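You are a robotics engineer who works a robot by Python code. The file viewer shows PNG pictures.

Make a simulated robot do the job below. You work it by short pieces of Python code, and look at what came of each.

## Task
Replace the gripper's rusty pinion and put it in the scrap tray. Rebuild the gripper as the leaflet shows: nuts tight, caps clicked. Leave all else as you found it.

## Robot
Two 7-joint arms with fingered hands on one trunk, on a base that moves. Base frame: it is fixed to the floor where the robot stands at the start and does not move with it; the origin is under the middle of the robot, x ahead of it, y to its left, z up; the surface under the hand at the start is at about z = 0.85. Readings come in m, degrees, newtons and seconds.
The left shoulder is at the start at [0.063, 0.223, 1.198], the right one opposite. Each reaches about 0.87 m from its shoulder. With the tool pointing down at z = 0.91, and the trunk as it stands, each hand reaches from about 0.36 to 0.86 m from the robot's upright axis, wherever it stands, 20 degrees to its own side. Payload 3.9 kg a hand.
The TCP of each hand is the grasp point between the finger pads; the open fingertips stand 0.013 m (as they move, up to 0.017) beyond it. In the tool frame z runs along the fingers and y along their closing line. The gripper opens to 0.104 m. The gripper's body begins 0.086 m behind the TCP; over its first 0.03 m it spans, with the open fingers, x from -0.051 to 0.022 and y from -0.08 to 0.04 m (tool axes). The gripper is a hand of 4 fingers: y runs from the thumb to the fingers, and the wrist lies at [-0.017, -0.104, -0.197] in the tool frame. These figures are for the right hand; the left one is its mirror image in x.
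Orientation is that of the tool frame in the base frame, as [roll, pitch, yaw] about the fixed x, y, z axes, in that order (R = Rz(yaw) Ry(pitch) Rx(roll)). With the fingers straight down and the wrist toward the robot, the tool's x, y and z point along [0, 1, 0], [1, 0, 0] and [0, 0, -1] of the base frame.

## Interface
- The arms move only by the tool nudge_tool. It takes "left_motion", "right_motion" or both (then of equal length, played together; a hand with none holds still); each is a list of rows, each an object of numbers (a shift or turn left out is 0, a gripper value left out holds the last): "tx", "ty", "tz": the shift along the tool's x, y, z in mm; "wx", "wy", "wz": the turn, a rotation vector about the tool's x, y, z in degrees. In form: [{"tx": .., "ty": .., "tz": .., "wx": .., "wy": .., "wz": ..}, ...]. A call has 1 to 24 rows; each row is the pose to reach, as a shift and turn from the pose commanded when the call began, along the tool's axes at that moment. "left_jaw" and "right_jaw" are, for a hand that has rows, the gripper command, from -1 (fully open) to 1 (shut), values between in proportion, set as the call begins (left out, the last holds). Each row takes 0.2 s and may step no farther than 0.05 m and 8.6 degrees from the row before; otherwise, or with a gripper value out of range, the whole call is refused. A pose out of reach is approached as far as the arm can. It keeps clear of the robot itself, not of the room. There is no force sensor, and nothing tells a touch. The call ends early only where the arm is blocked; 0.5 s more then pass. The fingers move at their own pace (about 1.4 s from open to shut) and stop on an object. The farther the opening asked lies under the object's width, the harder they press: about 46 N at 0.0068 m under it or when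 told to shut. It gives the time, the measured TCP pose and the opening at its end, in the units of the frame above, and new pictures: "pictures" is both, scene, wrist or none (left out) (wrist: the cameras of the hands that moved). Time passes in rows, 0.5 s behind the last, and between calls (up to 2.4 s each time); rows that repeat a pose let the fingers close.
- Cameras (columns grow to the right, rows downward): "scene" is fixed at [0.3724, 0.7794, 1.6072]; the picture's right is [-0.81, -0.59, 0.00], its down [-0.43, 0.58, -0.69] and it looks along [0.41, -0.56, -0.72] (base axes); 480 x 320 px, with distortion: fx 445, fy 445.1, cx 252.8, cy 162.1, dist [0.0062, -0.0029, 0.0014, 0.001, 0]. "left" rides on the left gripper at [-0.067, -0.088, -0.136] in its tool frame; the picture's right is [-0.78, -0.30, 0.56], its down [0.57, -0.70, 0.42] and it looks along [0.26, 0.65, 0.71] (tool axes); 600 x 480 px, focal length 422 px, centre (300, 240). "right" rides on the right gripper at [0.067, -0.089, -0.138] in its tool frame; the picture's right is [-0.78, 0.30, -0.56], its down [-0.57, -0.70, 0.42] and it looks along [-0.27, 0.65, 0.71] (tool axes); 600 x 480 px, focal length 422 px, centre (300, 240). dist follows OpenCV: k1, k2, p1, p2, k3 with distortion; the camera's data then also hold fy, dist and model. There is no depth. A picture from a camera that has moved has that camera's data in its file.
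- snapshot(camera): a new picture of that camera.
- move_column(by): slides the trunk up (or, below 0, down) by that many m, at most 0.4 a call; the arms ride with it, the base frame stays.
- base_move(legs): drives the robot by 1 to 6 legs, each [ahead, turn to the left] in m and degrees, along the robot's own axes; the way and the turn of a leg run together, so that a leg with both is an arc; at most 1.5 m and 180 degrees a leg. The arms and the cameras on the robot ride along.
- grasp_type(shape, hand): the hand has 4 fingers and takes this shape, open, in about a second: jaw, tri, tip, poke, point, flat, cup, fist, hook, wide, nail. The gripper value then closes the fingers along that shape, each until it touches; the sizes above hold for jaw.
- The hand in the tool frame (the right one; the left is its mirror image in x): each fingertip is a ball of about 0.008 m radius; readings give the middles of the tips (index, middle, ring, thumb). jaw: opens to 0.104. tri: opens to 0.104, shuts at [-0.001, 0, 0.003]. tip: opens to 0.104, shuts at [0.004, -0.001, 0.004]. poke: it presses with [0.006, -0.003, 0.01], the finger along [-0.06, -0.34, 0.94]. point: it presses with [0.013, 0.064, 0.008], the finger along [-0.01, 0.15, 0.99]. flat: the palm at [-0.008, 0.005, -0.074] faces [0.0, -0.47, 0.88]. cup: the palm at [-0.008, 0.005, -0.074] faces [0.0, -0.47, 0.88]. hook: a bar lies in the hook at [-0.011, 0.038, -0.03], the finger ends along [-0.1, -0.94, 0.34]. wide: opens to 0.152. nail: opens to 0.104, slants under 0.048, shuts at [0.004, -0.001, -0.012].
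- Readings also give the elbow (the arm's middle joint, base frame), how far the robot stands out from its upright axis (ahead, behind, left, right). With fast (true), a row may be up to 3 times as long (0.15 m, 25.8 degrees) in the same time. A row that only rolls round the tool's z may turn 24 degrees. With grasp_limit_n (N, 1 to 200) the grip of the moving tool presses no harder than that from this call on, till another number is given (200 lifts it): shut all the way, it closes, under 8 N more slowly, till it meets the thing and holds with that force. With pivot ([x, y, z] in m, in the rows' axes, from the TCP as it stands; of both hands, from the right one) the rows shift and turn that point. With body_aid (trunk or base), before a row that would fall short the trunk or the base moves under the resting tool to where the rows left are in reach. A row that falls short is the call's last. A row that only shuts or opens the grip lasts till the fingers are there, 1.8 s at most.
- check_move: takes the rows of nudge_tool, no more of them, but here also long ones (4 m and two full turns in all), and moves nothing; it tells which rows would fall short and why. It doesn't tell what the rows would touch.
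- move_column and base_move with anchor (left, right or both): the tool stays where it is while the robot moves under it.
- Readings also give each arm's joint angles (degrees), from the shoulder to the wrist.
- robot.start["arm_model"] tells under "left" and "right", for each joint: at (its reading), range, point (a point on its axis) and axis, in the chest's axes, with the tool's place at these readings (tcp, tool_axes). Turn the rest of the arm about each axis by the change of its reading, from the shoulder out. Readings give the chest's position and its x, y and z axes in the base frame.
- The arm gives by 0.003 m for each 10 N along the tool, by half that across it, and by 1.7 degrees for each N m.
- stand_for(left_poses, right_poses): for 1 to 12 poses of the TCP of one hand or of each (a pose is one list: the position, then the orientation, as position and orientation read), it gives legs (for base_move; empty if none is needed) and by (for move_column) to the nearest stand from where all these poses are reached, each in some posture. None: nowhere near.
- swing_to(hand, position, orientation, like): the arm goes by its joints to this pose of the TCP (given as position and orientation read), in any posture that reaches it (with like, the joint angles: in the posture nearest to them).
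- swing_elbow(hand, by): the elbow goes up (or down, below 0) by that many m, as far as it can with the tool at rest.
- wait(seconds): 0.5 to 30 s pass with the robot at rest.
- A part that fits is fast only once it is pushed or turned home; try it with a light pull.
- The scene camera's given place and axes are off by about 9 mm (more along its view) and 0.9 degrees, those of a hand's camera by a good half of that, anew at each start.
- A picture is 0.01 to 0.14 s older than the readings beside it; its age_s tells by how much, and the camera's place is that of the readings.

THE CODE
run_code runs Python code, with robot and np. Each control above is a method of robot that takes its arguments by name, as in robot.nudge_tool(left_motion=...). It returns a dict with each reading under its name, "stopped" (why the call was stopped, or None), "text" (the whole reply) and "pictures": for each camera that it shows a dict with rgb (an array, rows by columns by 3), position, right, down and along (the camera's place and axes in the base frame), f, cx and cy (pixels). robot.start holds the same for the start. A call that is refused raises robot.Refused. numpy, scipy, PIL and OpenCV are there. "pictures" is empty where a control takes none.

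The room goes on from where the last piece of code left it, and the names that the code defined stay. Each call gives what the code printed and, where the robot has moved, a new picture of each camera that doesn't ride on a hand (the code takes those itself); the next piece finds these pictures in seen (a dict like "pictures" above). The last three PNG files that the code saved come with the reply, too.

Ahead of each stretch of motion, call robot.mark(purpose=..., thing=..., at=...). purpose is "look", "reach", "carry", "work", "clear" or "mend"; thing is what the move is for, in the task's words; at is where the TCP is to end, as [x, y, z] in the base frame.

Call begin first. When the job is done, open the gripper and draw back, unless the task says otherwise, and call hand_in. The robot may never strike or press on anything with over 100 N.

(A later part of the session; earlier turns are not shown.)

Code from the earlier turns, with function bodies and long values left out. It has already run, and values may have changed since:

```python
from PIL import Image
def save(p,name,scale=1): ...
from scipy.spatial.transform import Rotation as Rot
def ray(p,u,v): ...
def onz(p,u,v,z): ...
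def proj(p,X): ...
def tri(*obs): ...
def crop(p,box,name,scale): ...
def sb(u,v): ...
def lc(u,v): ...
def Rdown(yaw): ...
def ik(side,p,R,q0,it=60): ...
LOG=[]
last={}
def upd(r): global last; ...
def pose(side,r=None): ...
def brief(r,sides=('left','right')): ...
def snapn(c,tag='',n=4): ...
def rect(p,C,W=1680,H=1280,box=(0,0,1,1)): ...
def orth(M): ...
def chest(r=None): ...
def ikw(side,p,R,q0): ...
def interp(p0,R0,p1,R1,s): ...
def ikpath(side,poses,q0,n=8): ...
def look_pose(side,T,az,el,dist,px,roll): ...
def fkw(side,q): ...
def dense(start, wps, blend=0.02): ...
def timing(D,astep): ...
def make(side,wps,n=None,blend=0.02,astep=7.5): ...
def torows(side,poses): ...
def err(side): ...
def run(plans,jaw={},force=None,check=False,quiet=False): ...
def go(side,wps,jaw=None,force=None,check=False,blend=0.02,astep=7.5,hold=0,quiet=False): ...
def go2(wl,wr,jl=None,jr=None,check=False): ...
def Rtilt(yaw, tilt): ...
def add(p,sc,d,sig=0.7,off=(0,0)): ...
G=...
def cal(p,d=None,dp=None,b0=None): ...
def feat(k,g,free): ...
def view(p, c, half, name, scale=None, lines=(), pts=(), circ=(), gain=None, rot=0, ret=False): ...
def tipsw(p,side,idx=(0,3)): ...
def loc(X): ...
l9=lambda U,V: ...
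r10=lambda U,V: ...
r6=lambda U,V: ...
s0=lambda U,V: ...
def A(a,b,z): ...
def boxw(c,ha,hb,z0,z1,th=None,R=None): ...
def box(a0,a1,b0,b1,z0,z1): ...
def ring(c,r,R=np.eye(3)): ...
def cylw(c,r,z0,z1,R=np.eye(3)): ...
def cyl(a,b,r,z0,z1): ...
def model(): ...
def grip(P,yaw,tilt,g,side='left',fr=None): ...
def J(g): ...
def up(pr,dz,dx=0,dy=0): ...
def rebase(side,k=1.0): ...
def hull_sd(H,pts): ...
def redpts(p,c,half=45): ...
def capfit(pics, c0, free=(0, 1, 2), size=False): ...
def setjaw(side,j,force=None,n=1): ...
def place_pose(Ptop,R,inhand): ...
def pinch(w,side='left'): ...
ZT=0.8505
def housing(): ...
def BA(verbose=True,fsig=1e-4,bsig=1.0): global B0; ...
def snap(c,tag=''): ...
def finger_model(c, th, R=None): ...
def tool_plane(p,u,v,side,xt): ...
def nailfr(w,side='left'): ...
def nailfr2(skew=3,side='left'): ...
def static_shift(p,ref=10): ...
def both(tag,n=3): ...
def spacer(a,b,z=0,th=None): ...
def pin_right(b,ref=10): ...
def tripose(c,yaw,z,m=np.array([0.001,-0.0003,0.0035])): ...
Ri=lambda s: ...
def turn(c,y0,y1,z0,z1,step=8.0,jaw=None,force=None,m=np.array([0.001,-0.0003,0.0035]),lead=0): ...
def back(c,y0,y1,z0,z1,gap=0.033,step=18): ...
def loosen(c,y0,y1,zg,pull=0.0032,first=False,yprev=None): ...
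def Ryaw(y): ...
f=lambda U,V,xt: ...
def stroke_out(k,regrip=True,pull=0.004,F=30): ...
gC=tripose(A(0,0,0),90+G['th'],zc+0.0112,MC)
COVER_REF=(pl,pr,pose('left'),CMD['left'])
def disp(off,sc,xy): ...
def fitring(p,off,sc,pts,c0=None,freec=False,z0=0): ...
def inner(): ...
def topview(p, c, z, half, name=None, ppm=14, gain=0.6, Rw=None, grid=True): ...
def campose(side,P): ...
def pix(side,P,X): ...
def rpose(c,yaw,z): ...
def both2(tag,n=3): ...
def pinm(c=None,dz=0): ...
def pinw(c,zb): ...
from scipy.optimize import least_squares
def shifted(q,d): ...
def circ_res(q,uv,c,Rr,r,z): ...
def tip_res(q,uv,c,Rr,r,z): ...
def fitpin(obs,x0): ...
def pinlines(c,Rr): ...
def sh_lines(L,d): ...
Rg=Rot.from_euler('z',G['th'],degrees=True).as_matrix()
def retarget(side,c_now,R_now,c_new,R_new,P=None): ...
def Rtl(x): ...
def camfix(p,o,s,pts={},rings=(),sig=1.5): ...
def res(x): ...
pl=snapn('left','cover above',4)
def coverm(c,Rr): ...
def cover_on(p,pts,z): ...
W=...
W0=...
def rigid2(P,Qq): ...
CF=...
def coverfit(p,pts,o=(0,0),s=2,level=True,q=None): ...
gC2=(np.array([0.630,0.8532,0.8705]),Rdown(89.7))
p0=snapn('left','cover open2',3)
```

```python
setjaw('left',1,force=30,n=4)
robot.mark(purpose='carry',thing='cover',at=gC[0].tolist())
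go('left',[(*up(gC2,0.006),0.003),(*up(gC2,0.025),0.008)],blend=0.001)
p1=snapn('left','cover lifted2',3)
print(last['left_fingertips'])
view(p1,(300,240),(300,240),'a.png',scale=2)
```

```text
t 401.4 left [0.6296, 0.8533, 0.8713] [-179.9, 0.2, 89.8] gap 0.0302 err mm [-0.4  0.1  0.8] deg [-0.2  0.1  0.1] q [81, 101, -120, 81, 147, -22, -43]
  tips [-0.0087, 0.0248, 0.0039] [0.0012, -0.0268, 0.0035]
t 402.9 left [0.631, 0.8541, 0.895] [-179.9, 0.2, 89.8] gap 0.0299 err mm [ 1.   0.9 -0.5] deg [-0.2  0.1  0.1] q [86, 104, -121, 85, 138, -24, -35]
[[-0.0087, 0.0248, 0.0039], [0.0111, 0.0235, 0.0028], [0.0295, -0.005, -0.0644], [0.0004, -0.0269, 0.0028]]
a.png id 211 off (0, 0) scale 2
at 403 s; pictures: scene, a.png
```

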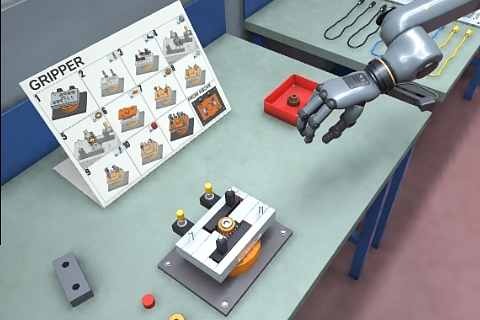

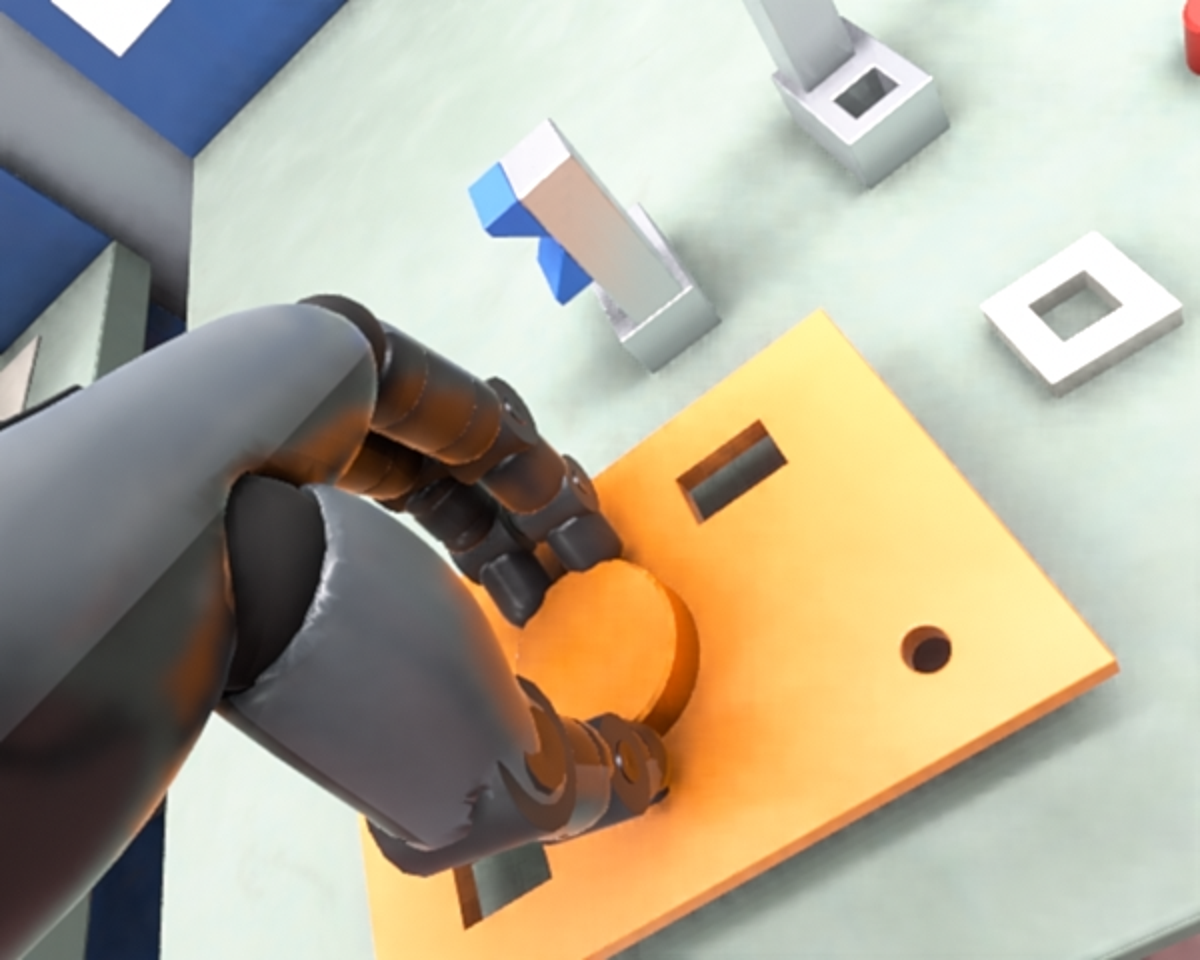

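```python
x=coverfit(p1,{'c+':(822,309),'c-':(1118,665),'h':(926,650),'s1':(760,420),'s2':(789,462),'s3':(701,523),'s4':(677,479),'t1':(466,930),'t2':(552,876)})
# in-hand offset relative to the first grip (cover-TCP = (1.0,0.07), yaw -0.88 at tool yaw 89.2)
d=np.array([1.0-x[0],0.07-x[1],0])/1000;dy=(-0.88-89.2)-(x[3]-89.8);print(d,dy)
gC3=(COVER_REF[3][0]+d,Rdown(89.38+dy))
hc=up(gC3,0.05)
wps=[(np.array([0.631,0.85,0.99]),gC2[1],0.025),(np.array([0.69,0.60,1.025]),gC3[1],0.03),(*up(hc,0.018),0.025,0.012),(*hc,0.006)]
go('left',wps,blend=0.04)
pl,pr=both('cover hover',4)
print(last['left_fingertips'])
view(pl,(300,240),(300,240),'a.png',scale=2)
view(pr,A(0,0,15),130,'b.png',scale=4)
```

```text
211 cover-TCP [ -0.57  -2.53 -12.15   0.12   0.     0.  ] rms 0.45 c [0.6304 0.8516 0.8828] cmd [0.63   0.8532 0.8955]
[0.0016 0.0026 0.    ] -0.4027138110646291
t 407.9 left [0.7128, 0.4207, 1.005] [-179.8, 0.3, 88.9] gap 0.0293 err mm [ 0.3  2.5 -0.4] deg [-0.3  0.2 -0.1] q [90, 86, -100, 130, 53, -53, 78]
[[-0.0087, 0.0248, 0.0039], [0.011, 0.0235, 0.0041], [0.0295, -0.0038, -0.0638], [0.0, -0.0256, 0.0029]]
a.png id 212 off (0, 0) scale 2
Traceback (most recent call last):
  File "code121", line 11, in <module>
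    view(pr,A(0,0,15),130,'b.png',scale=4)
            ~^^^^^^^^
  File "code15", line 2, in A
    def A(a,b,z): return W(a/1000,b/1000,G['zc']+z/1000)
                         ~^^^^^^^^^^^^^^^^^^^^^^^^^^^^^^
TypeError: 'dict' object is not callable
at 408 s; pictures: scene, a.png
```

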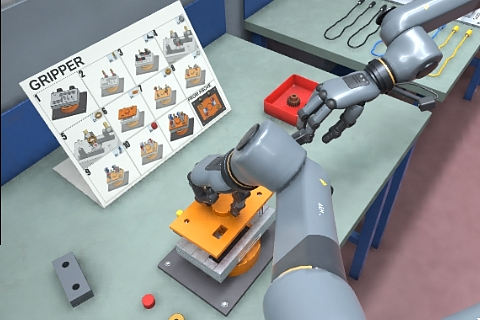

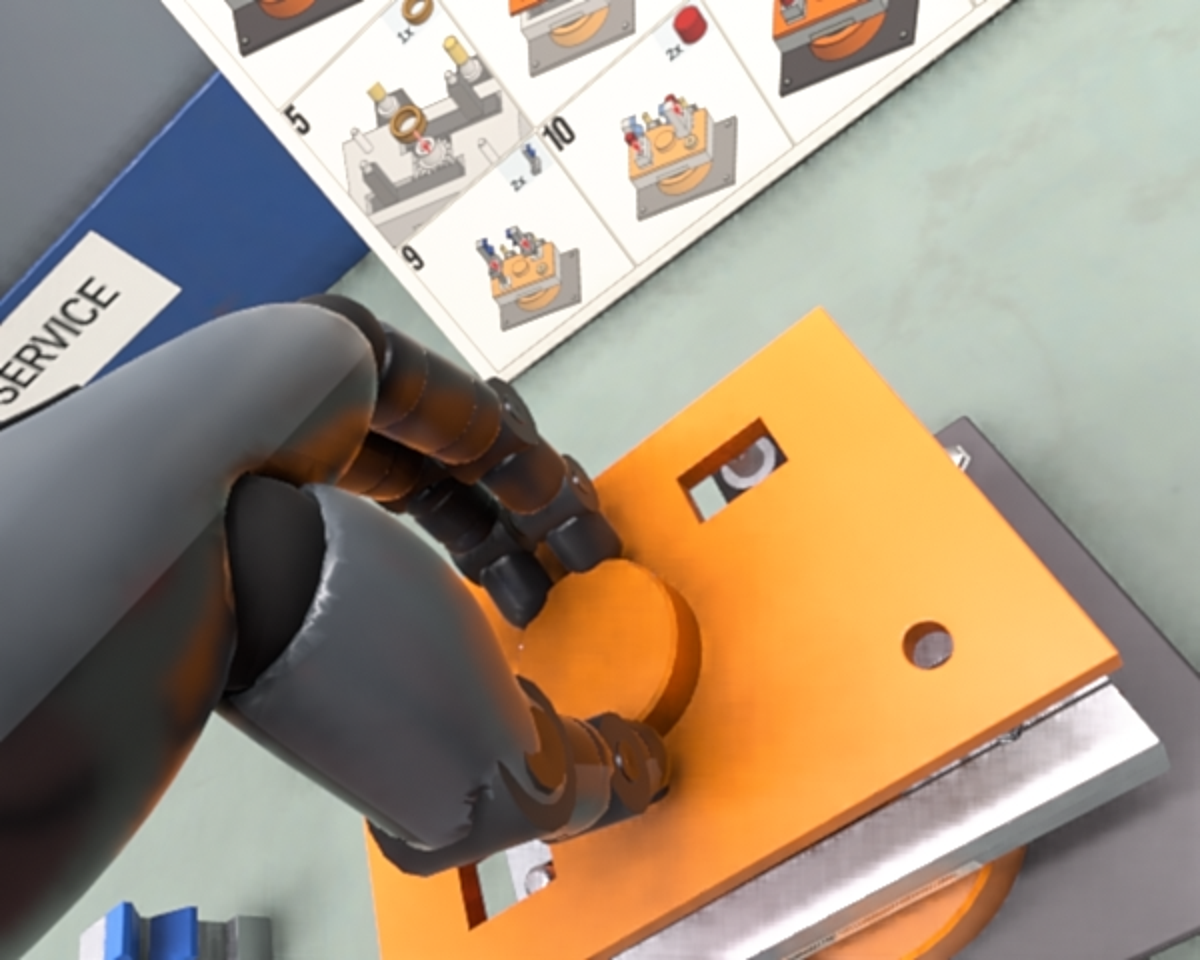

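```python
def W(a,b,z):
    c,s=np.cos(np.radians(G['th'])),np.sin(np.radians(G['th']))
    return np.array([G['x']+c*a-s*b,G['y']+s*a+c*b,z])
print(loc(A(10,20,30)))
view(pr,A(0,0,15),130,'b.png',scale=4)
x=coverfit(pl,{'c+':(821,307),'c-':(1122,660),'h':(929,645),'s1':(760,418),'s2':(789,459),'s3':(702,522),'s4':(677,479),'t1':(471,930),'t2':(556,875)},level=False)
x=coverfit(LOG[147],{'c+':(812,315),'c-':(1098,674),'h':(908,658),'s1':(750,427),'s2':(776,470),'s3':(690,531),'s4':(667,486),'t1':(455,930),'t2':(538,881)},level=False)
```

```text
[10. 20. 30.]
b.png id 213 off (52, 76) scale 4
212 cover-TCP [  0.29  -3.55 -12.42  -0.25   0.45  -1.05] rms 0.53 c [0.7131 0.4172 0.9926] cmd [0.7125 0.4182 1.0054]
147 cover-TCP [  0.94   0.05 -13.53  -0.91  -0.13   0.28] rms 0.21 c [0.711  0.4172 1.0025] cmd [0.711  0.4156 1.0154]
at 408 s; pictures: b.png
```

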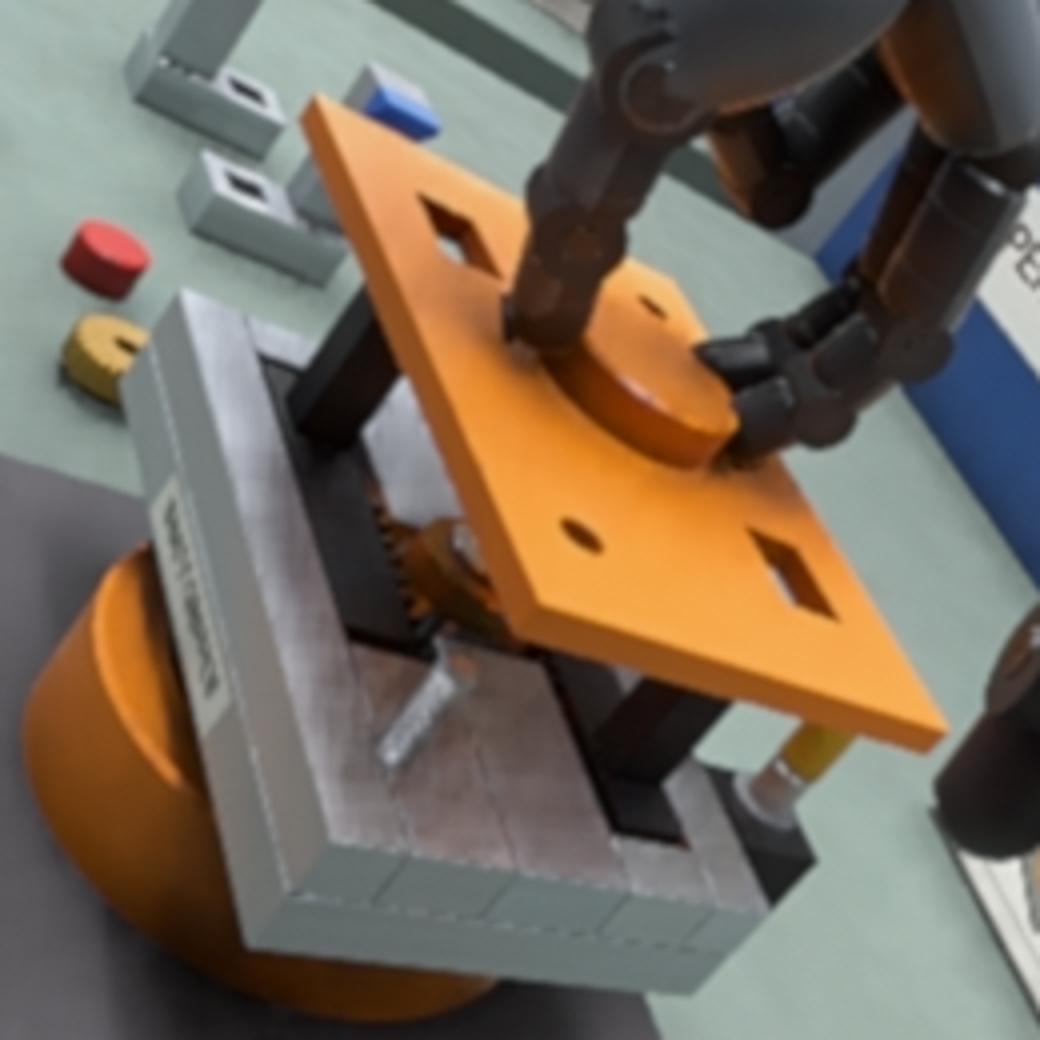

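```python
CF.update({'cL':(-51.8,84.6),'hL':(33.6,59.8),'t3':(-19.3,32.5),'t4':(-19.3,57.4)})
def cov2(obs):
    def res(x):
        Rr=Rg@Rot.from_rotvec([x[4],x[5],0],degrees=True).as_matrix()@Rot.from_euler('z',x[3],degrees=True).as_matrix();c=A(*x[:3])
        return np.ravel([proj(q,c+Rr@np.r_[CF[k],0]/1000)-disp(o,s,xy) for q,o,s,pts in obs for k,xy in pts.items()])
    r=least_squares(res,[0,0,40,0,0,0]);print('cover',r.x.round(2),'rms',np.sqrt(np.mean(r.fun**2)).round(2));return r.x
r213={'c-':(540,605),'c+':(948,729),'cL':(319,94),'h':(581,535),'s1':(838,619),'s3':(747,527),'t1':(418,194),'t3':(502,279),'hL':(652,307)}
r148={'c-':(573,525),'c+':(983,672),'cL':(347,33),'h':(613,465),'s1':(871,559),'s3':(779,466),'t1':(448,132),'t3':(533,217),'hL':(683,252)}
r146={'c-':(326,655),'c+':(758,745),'cL':(160,122),'s1':(655,637),'s3':(568,547),'t1':(255,222),'t3':(334,304)}
l212={'c+':(821,307),'c-':(1122,660),'h':(929,645),'s1':(760,418),'s2':(789,459),'s3':(702,522),'s4':(677,479),'t1':(471,930),'t2':(556,875)}
l147={'c+':(812,315),'c-':(1098,674),'h':(908,658),'s1':(750,427),'s2':(776,470),'s3':(690,531),'s4':(667,486),'t1':(455,930),'t2':(538,881)}
l145={'c+':(812,315),'c-':(1098,673),'s1':(751,426),'s2':(777,470),'s3':(690,531),'s4':(667,486),'t1':(455,930),'t2':(538,880)}
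def feats(p,ref,zplane=None):
    # static feature matching left-vs-left by template tracking on rectified planes
    pass
hcorner=onz(cal(LOG[154]),*disp((0,0),2,(1153,776)),G['zc']-0.0077);print(loc(hcorner))
pcorner=onz(cal(LOG[154]),*disp((0,0),2,(978,435)),ZT+0.006);print(loc(pcorner))
lcorner=onz(cal(LOG[154]),*disp((0,0),2,(511,373)),ZT)
SF={'hc':tuple(loc(hcorner)),'pc':tuple(loc(pcorner)),'lc':tuple(loc(lcorner))}
q212,_=camfix(LOG[212],(0,0),2,{SF['hc']:(1161,742),SF['pc']:(965,417),SF['lc']:(508,382)})
q147,_=camfix(LOG[147],(0,0),2,{SF['hc']:(1140,754),SF['pc']:(962,430),SF['lc']:(517,390)})
q145,_=camfix(LOG[145],(0,0),2,{SF['hc']:(1113,700),SF['pc']:(928,362),SF['lc']:(449,354)})
for nm,ql,l,i,o,r in [('on studs',q145,l145,146,(67,102),r146),('off',q147,l147,148,(48,82),r148),('now',q212,l212,213,(52,76),r213)]:
    print(nm);cov2([(ql,(0,0),2,l)]);cov2([(cal(LOG[i]),o,4,r)]);xc=cov2([(ql,(0,0),2,l),(cal(LOG[i]),o,4,r)])
```

```text
[-51.  -83.9  -7.7]
[  89.9 -109.1  -84.2]
cam 212 [0.57 1.39 0.81] rms 2.13
cam 147 [1.   0.68 0.82] rms 2.25
cam 145 [ 0.76 -0.   -0.95] rms 0.4
on studs
cover [ 1.23  0.73 11.4  -0.19  0.14  0.2 ] rms 0.23
cover [ 1.35  2.23 10.7  -0.04 -0.08 -0.55] rms 0.54
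cover [ 1.02  0.83 11.4  -0.24 -0.17 -0.  ] rms 0.62
off
cover [ 1.06  0.7  62.6  -0.29 -0.13  0.28] rms 0.22
cover [ 1.32  1.9  59.53  0.04 -0.68  0.34] rms 0.45
cover [ 1.42  1.03 60.95 -0.19 -0.38  0.01] rms 1.07
now
cover [ 2.67  1.42 52.7   0.37  0.46 -1.05] rms 0.55
cover [ 3.52  1.82 50.27  0.69 -0.25  0.  ] rms 0.49
cover [ 3.11  1.53 51.36  0.39  0.01 -0.66] rms 0.94
at 408 s; pictures: none, as the robot has not moved
```

```python
Rc=Rg@Rot.from_rotvec([0.1,-0.5,0],degrees=True).as_matrix()@Rot.from_euler('z',0.62,degrees=True).as_matrix()
al=retarget('left',A(1.9,0.3,51.0),Rc,A(0,0,0),Rg)   # pose with the cover seated
print(al[0])
go('left',[(*up(al,0.046),0.004),(*up(al,0.027),0.003)],blend=0.001)
pl,pr=both('cover on posts',4)
print(last['left_fingertips'])
view(pl,(300,240),(300,240),'a.png',scale=2)
view(pr,A(0,0,15),130,'b.png',scale=4,lines=coverm(A(0,0,27),Rg))
```

```text
[0.7107 0.418  0.9544]
t 410.0 left [0.7101, 0.4186, 0.9807] [-179.6, -0.1, 88.3] gap 0.0289 err mm [-0.6  0.6 -0.7] deg [ 0.2 -0.1 -0.1] q [90, 85, -104, 130, 49, -51, 80]
[[-0.0087, 0.0248, 0.0039], [0.011, 0.0235, 0.0041], [0.0295, -0.0038, -0.0638], [0.0003, -0.026, 0.0014]]
a.png id 214 off (0, 0) scale 2
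b.png id 215 off (53, 76) scale 4
at 410 s; pictures: scene, a.png, b.png
```

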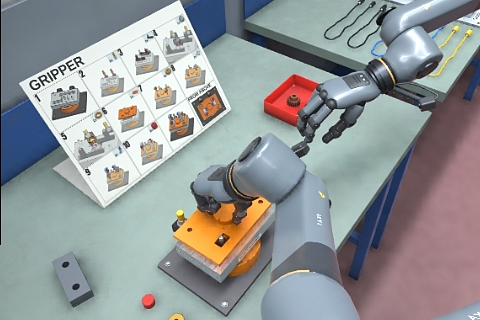

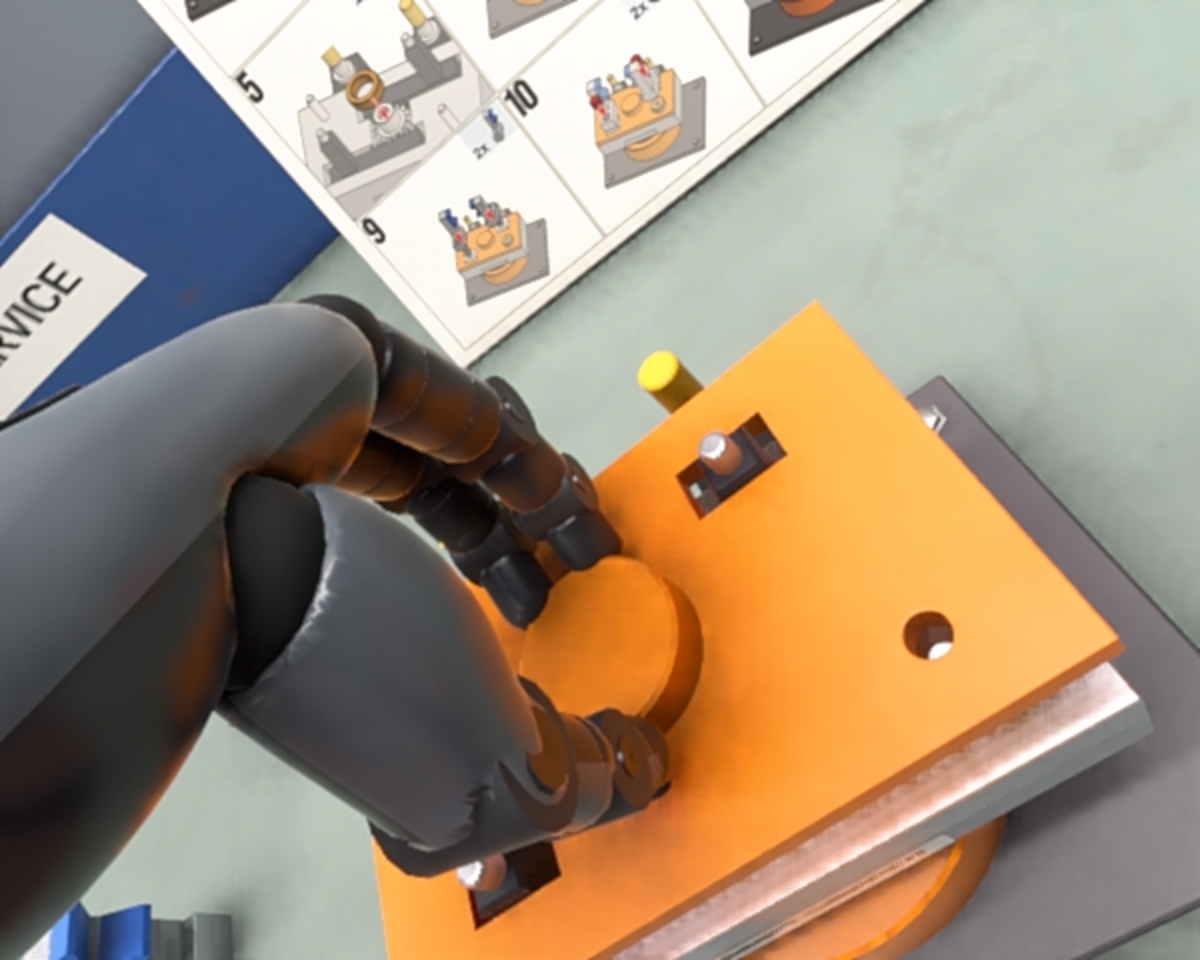

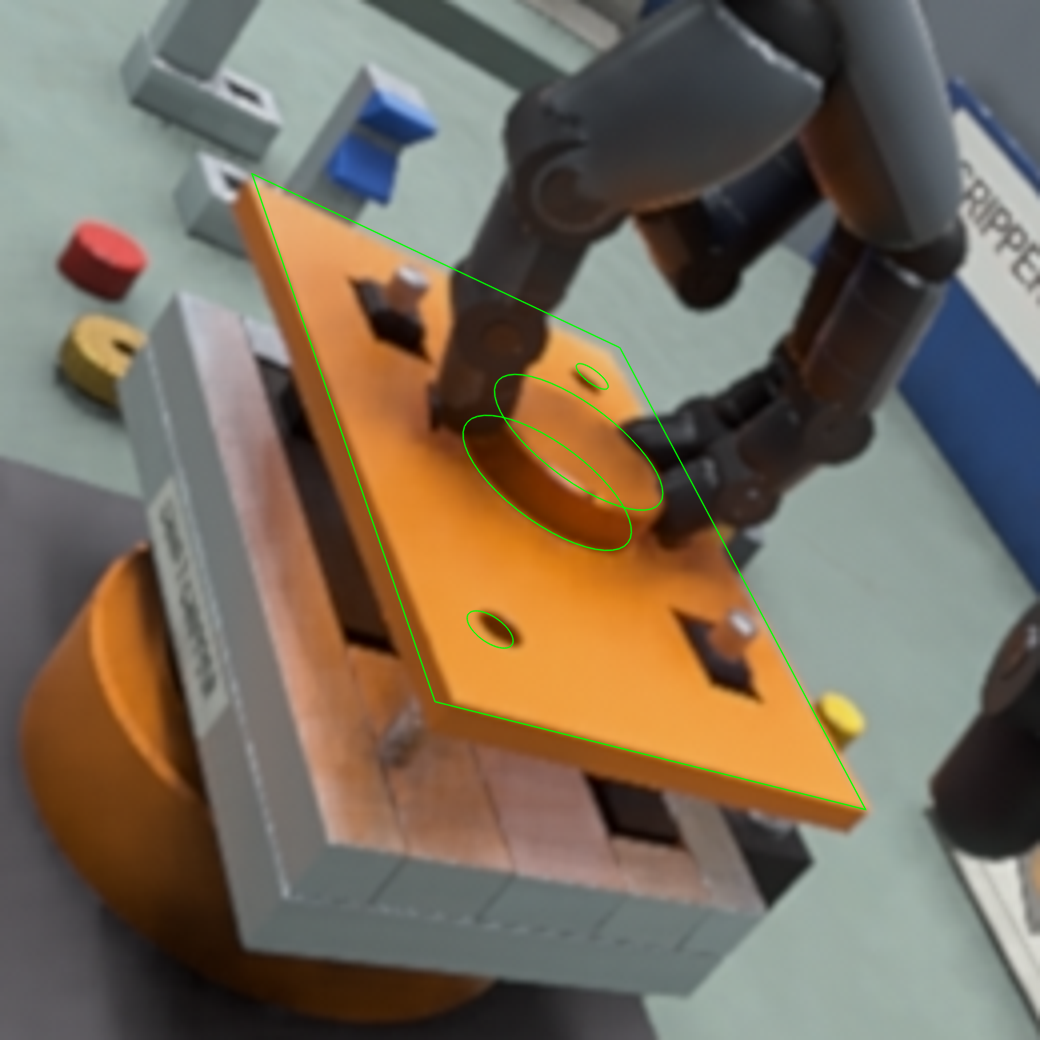

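```python
l214={'c+':(816,299),'c-':(1123,646),'h':(929,635),'s1':(759,412),'s2':(788,453),'s3':(701,519),'s4':(676,476),'t1':(475,928),'t2':(561,872)}
r215={'c-':(452,705),'c+':(870,810),'cL':(251,175),'h':(498,628),'s1':(763,702),'s3':(671,607),'t1':(347,276),'t3':(432,361),'hL':(589,380)}
q214,d214=camfix(LOG[214],(0,0),2,{SF['hc']:(1140,702),SF['pc']:(940,375),SF['lc']:(470,366)})
cov2([(q214,(0,0),2,l214)]);cov2([(cal(LOG[215]),(53,76),4,r215)]);xc=cov2([(q214,(0,0),2,l214),(cal(LOG[215]),(53,76),4,r215)])
view(pl,(462,318),25,'a.png',scale=20,lines=sh_lines([ring(A(-33.0,-59.5,17),3),ring(A(-33,-59.5,27),4.7),ring(A(-33,-59.5,19.3),4.7)],d214))
view(LOG[145],(455,328),25,'b.png',scale=20)
view(pl,(540,340),60,'c.png',scale=8)
```

```text
cam 214 [ 0.59  0.57 -0.17] rms 0.93
cover [ 1.19  0.09 27.    0.41 -0.19 -0.42] rms 0.57
cover [-0.01 -1.04 27.23  0.76 -0.62  0.74] rms 0.42
cover [ 1.06  0.09 26.87  0.48 -0.48  0.13] rms 0.64
a.png id 214 off (437, 293) scale 20
b.png id 145 off (430, 303) scale 20
c.png id 214 off (480, 280) scale 8
at 410 s; pictures: a.png, b.png, c.png
```

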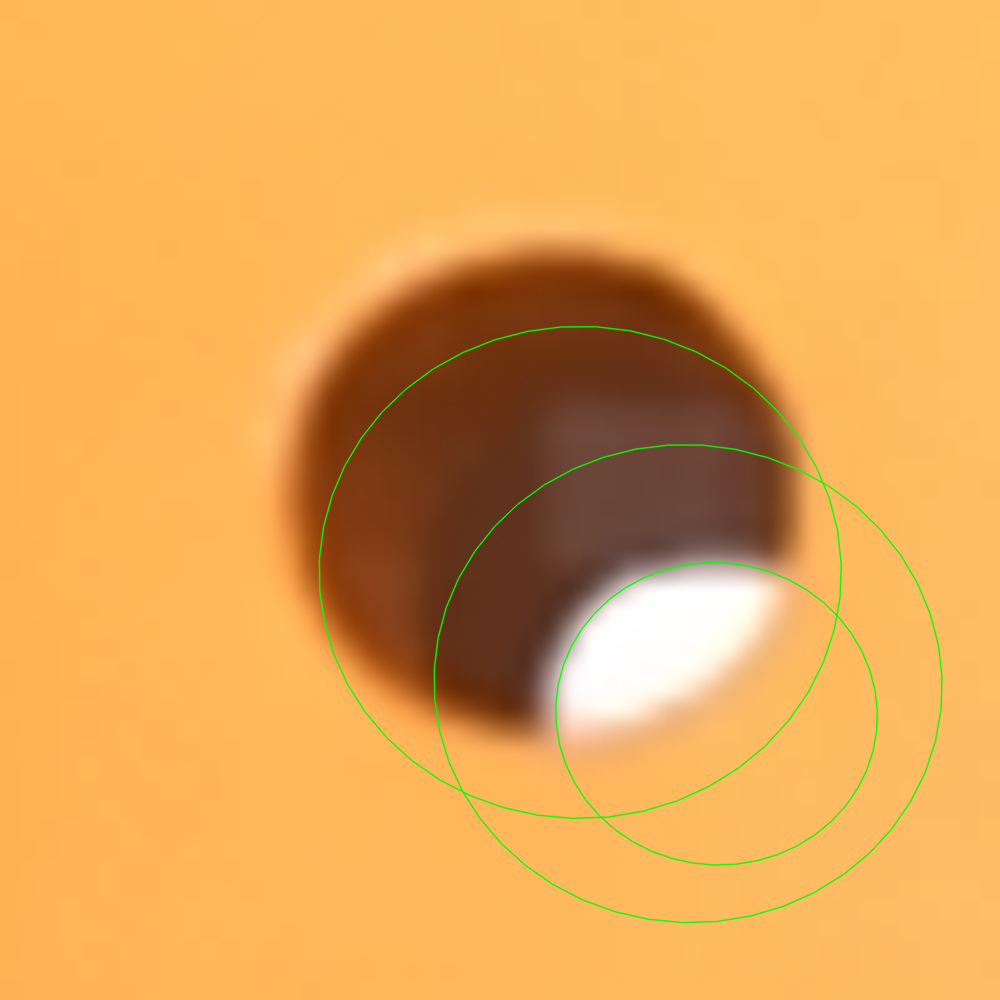

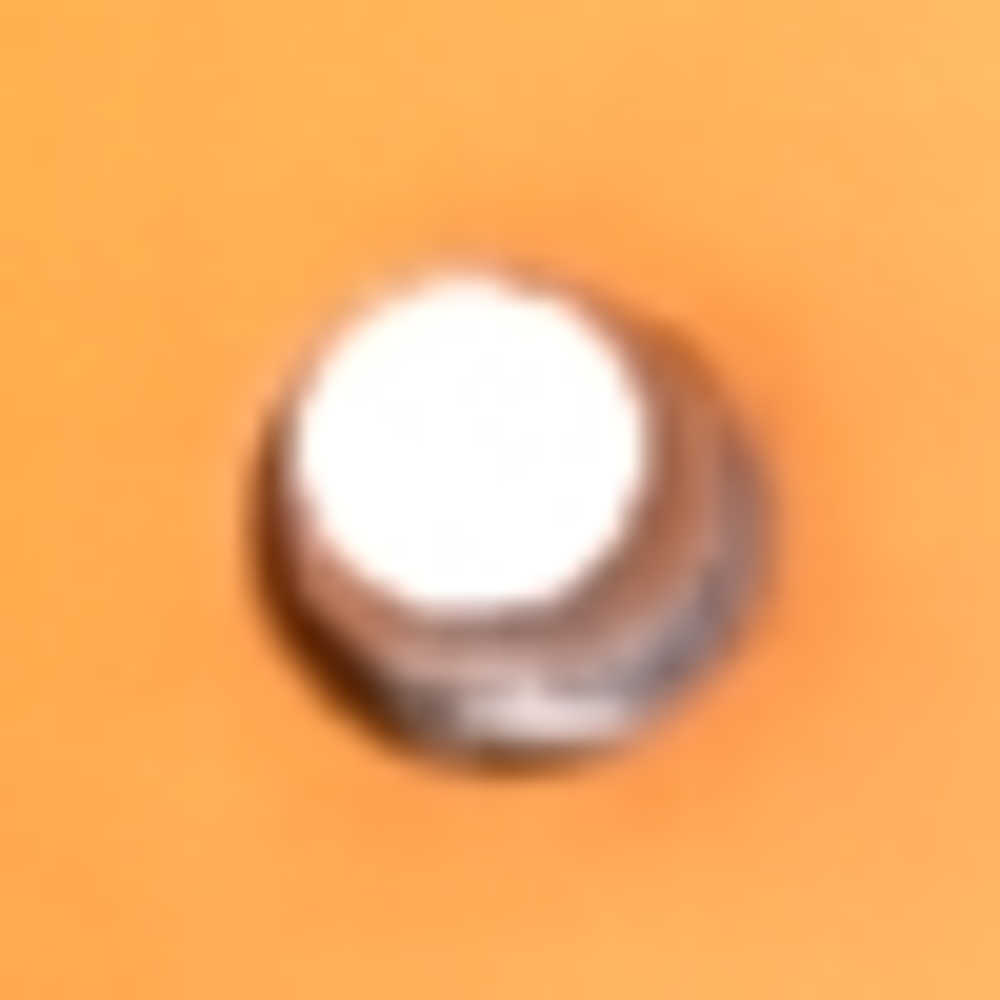

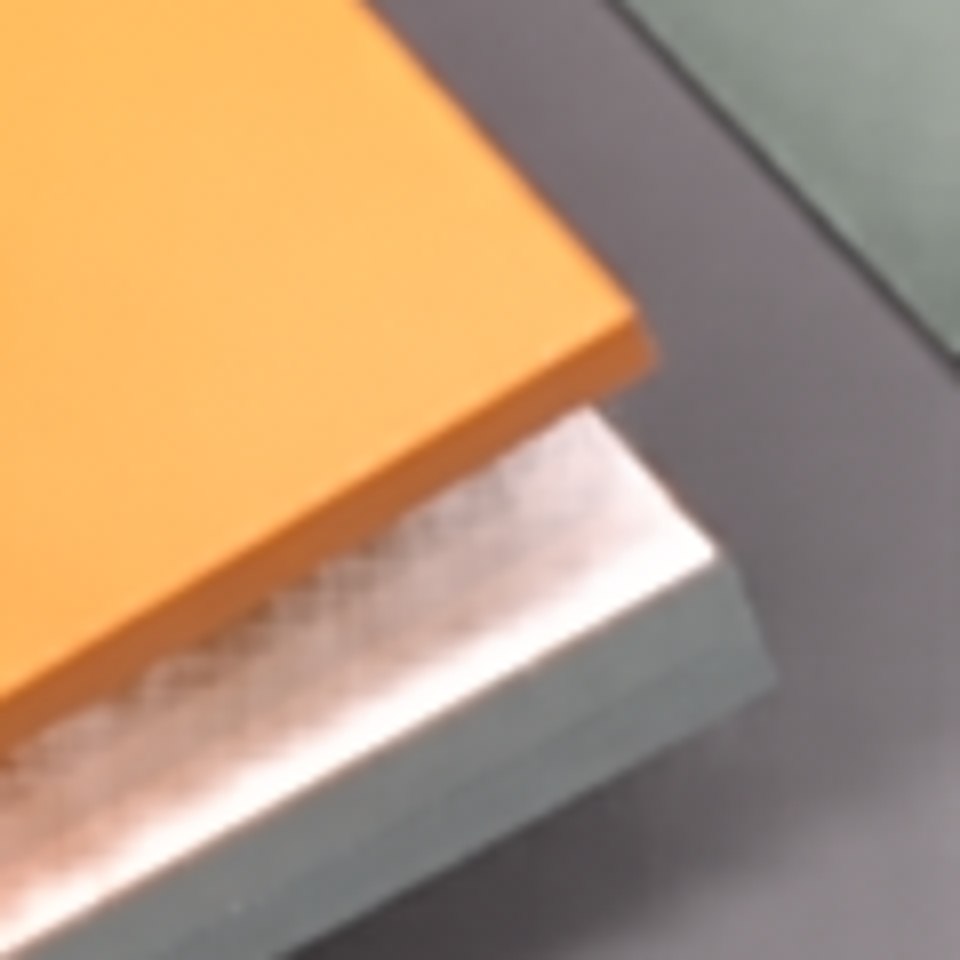

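```python
al=retarget('left',A(0.4,-0.3,27.0),Rg@Rot.from_euler('z',0.8,degrees=True).as_matrix(),A(0,0,0),Rg)
go('left',[(*up(al,0.0262),0.001),(*up(al,0.014),0.0025)],blend=0.0003,astep=0.6)
pl,pr=both('cover on studs',4)
print(last['left_fingertips'])
view(pl,(300,240),(300,240),'a.png',scale=2)
view(pr,A(0,0,15),130,'b.png',scale=4,lines=coverm(A(0,0,14),Rg))
```

```text
t 411.9 left [0.7093, 0.4193, 0.9691] [-179.5, -0.1, 87.8] gap 0.0289 err mm [-1.1  1.   0.7] deg [ 0.2 -0.   0.2] q [88, 84, -104, 129, 47, -50, 81]
[[-0.0087, 0.0248, 0.0039], [0.011, 0.0235, 0.0041], [0.0295, -0.0038, -0.0638], [0.0003, -0.026, 0.0014]]
a.png id 216 off (0, 0) scale 2
b.png id 217 off (52, 76) scale 4
at 412 s; pictures: scene, a.png, b.png
```

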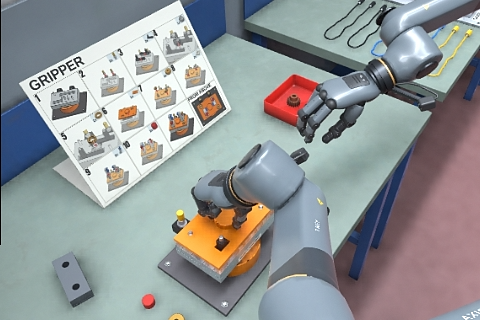

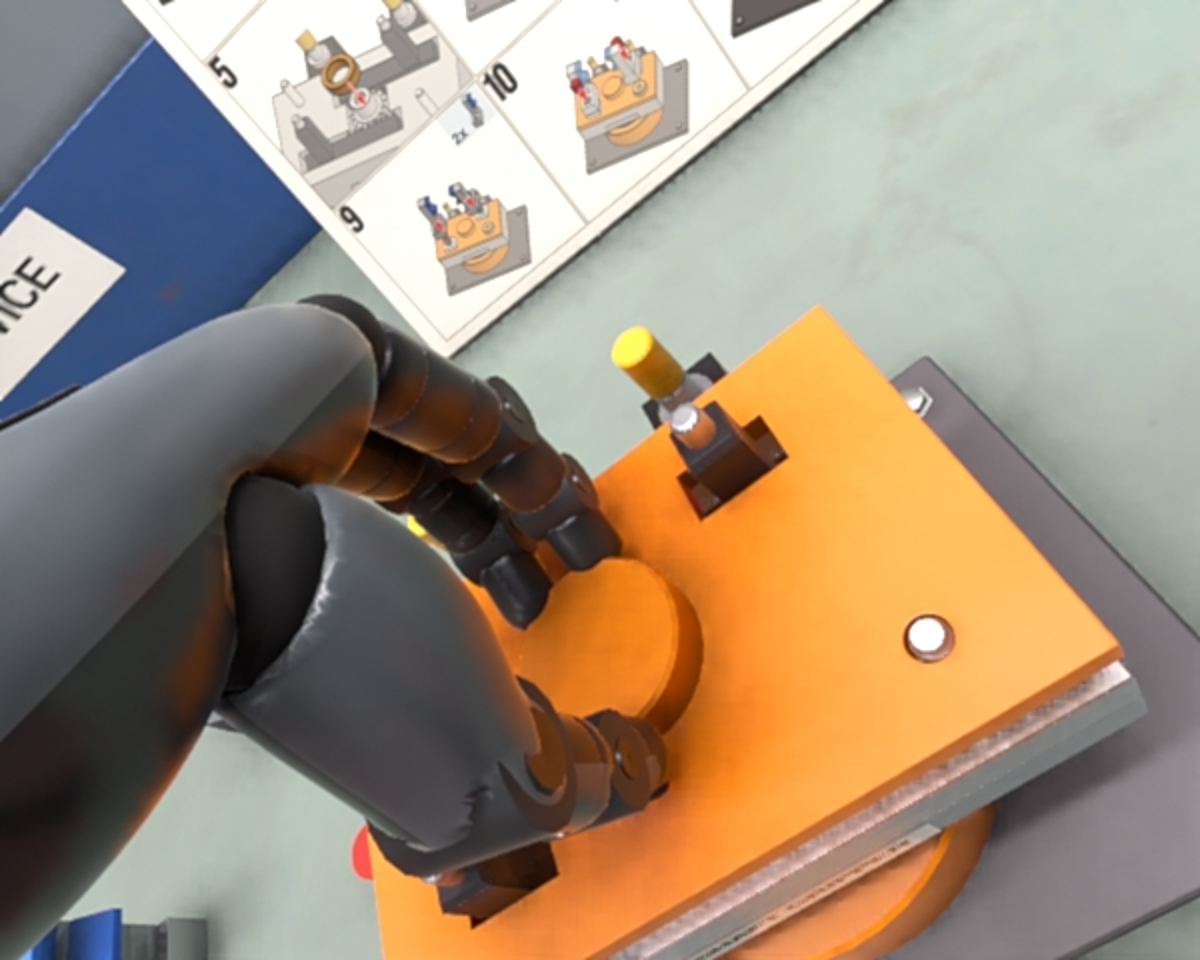

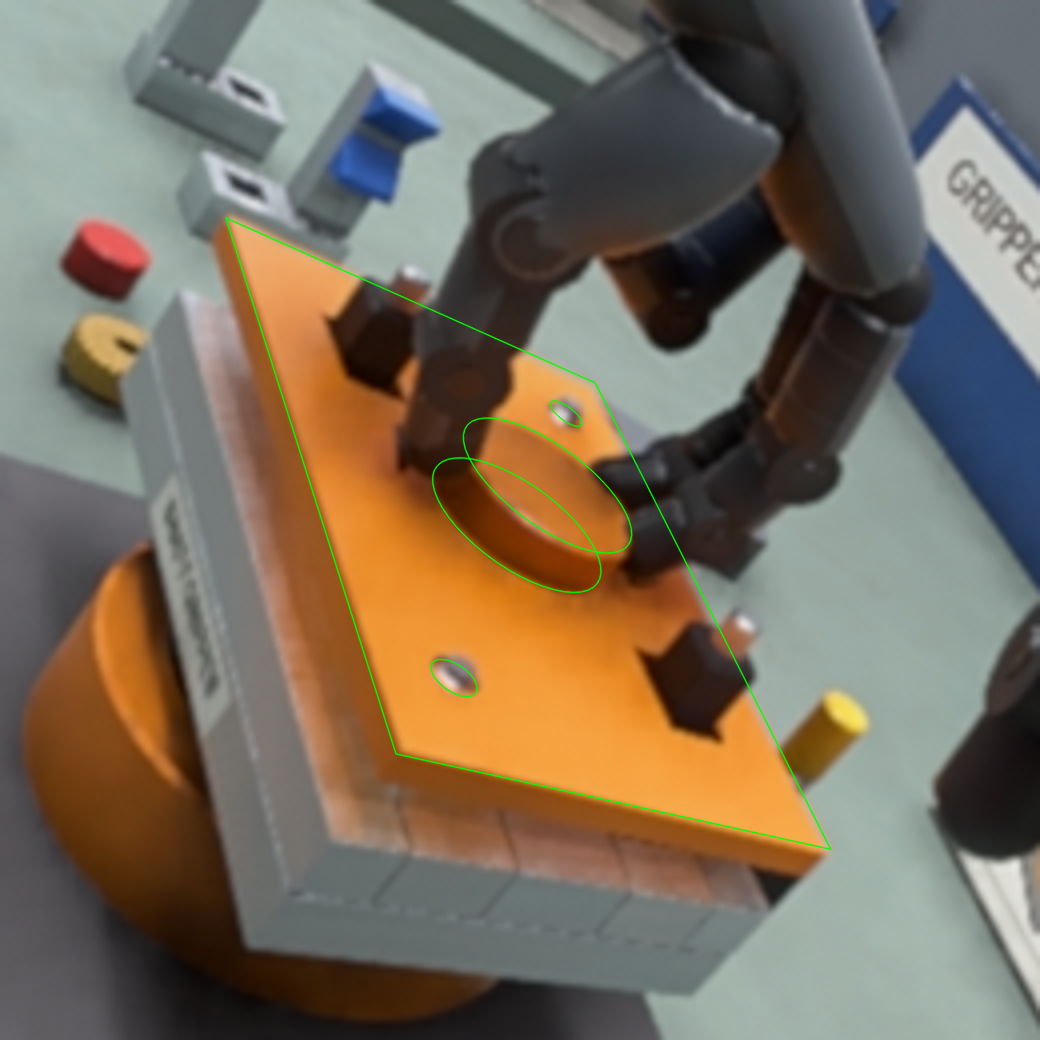

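```python
go('left',[(*up(al,-0.0015),0.0025)])
pl,pr=both('cover seated',4)
print(last['left_fingertips'])
view(pl,(300,240),(300,240),'a.png',scale=2)
a=view(pr,A(0,-30,0),80,'b.png',scale=4,ret=True,lines=coverm(A(0,0,0),Rg)[:1]);b=view(LOG[144],A(0,-30,0),80,'b.png',scale=4,ret=True,lines=coverm(A(0,0,0),Rg)[:1]);Image.fromarray(np.hstack([a,b])).save('b.png')
```

```text
t 413.8 left [0.7084, 0.4189, 0.9551] [-179.8, -0.2, 87.8] gap 0.0289 err mm [-2.   0.6  2.2] deg [ 0.3 -0.3  0.2] q [86, 83, -104, 129, 44, -49, 83]
[[-0.0087, 0.0248, 0.0039], [0.011, 0.0235, 0.0041], [0.0295, -0.0038, -0.0638], [0.0003, -0.026, 0.0014]]
a.png id 218 off (0, 0) scale 2
b.png id 219 off (102, 162) scale 4
b.png id 144 off (102, 161) scale 4
at 414 s; pictures: scene, a.png, b.png
```

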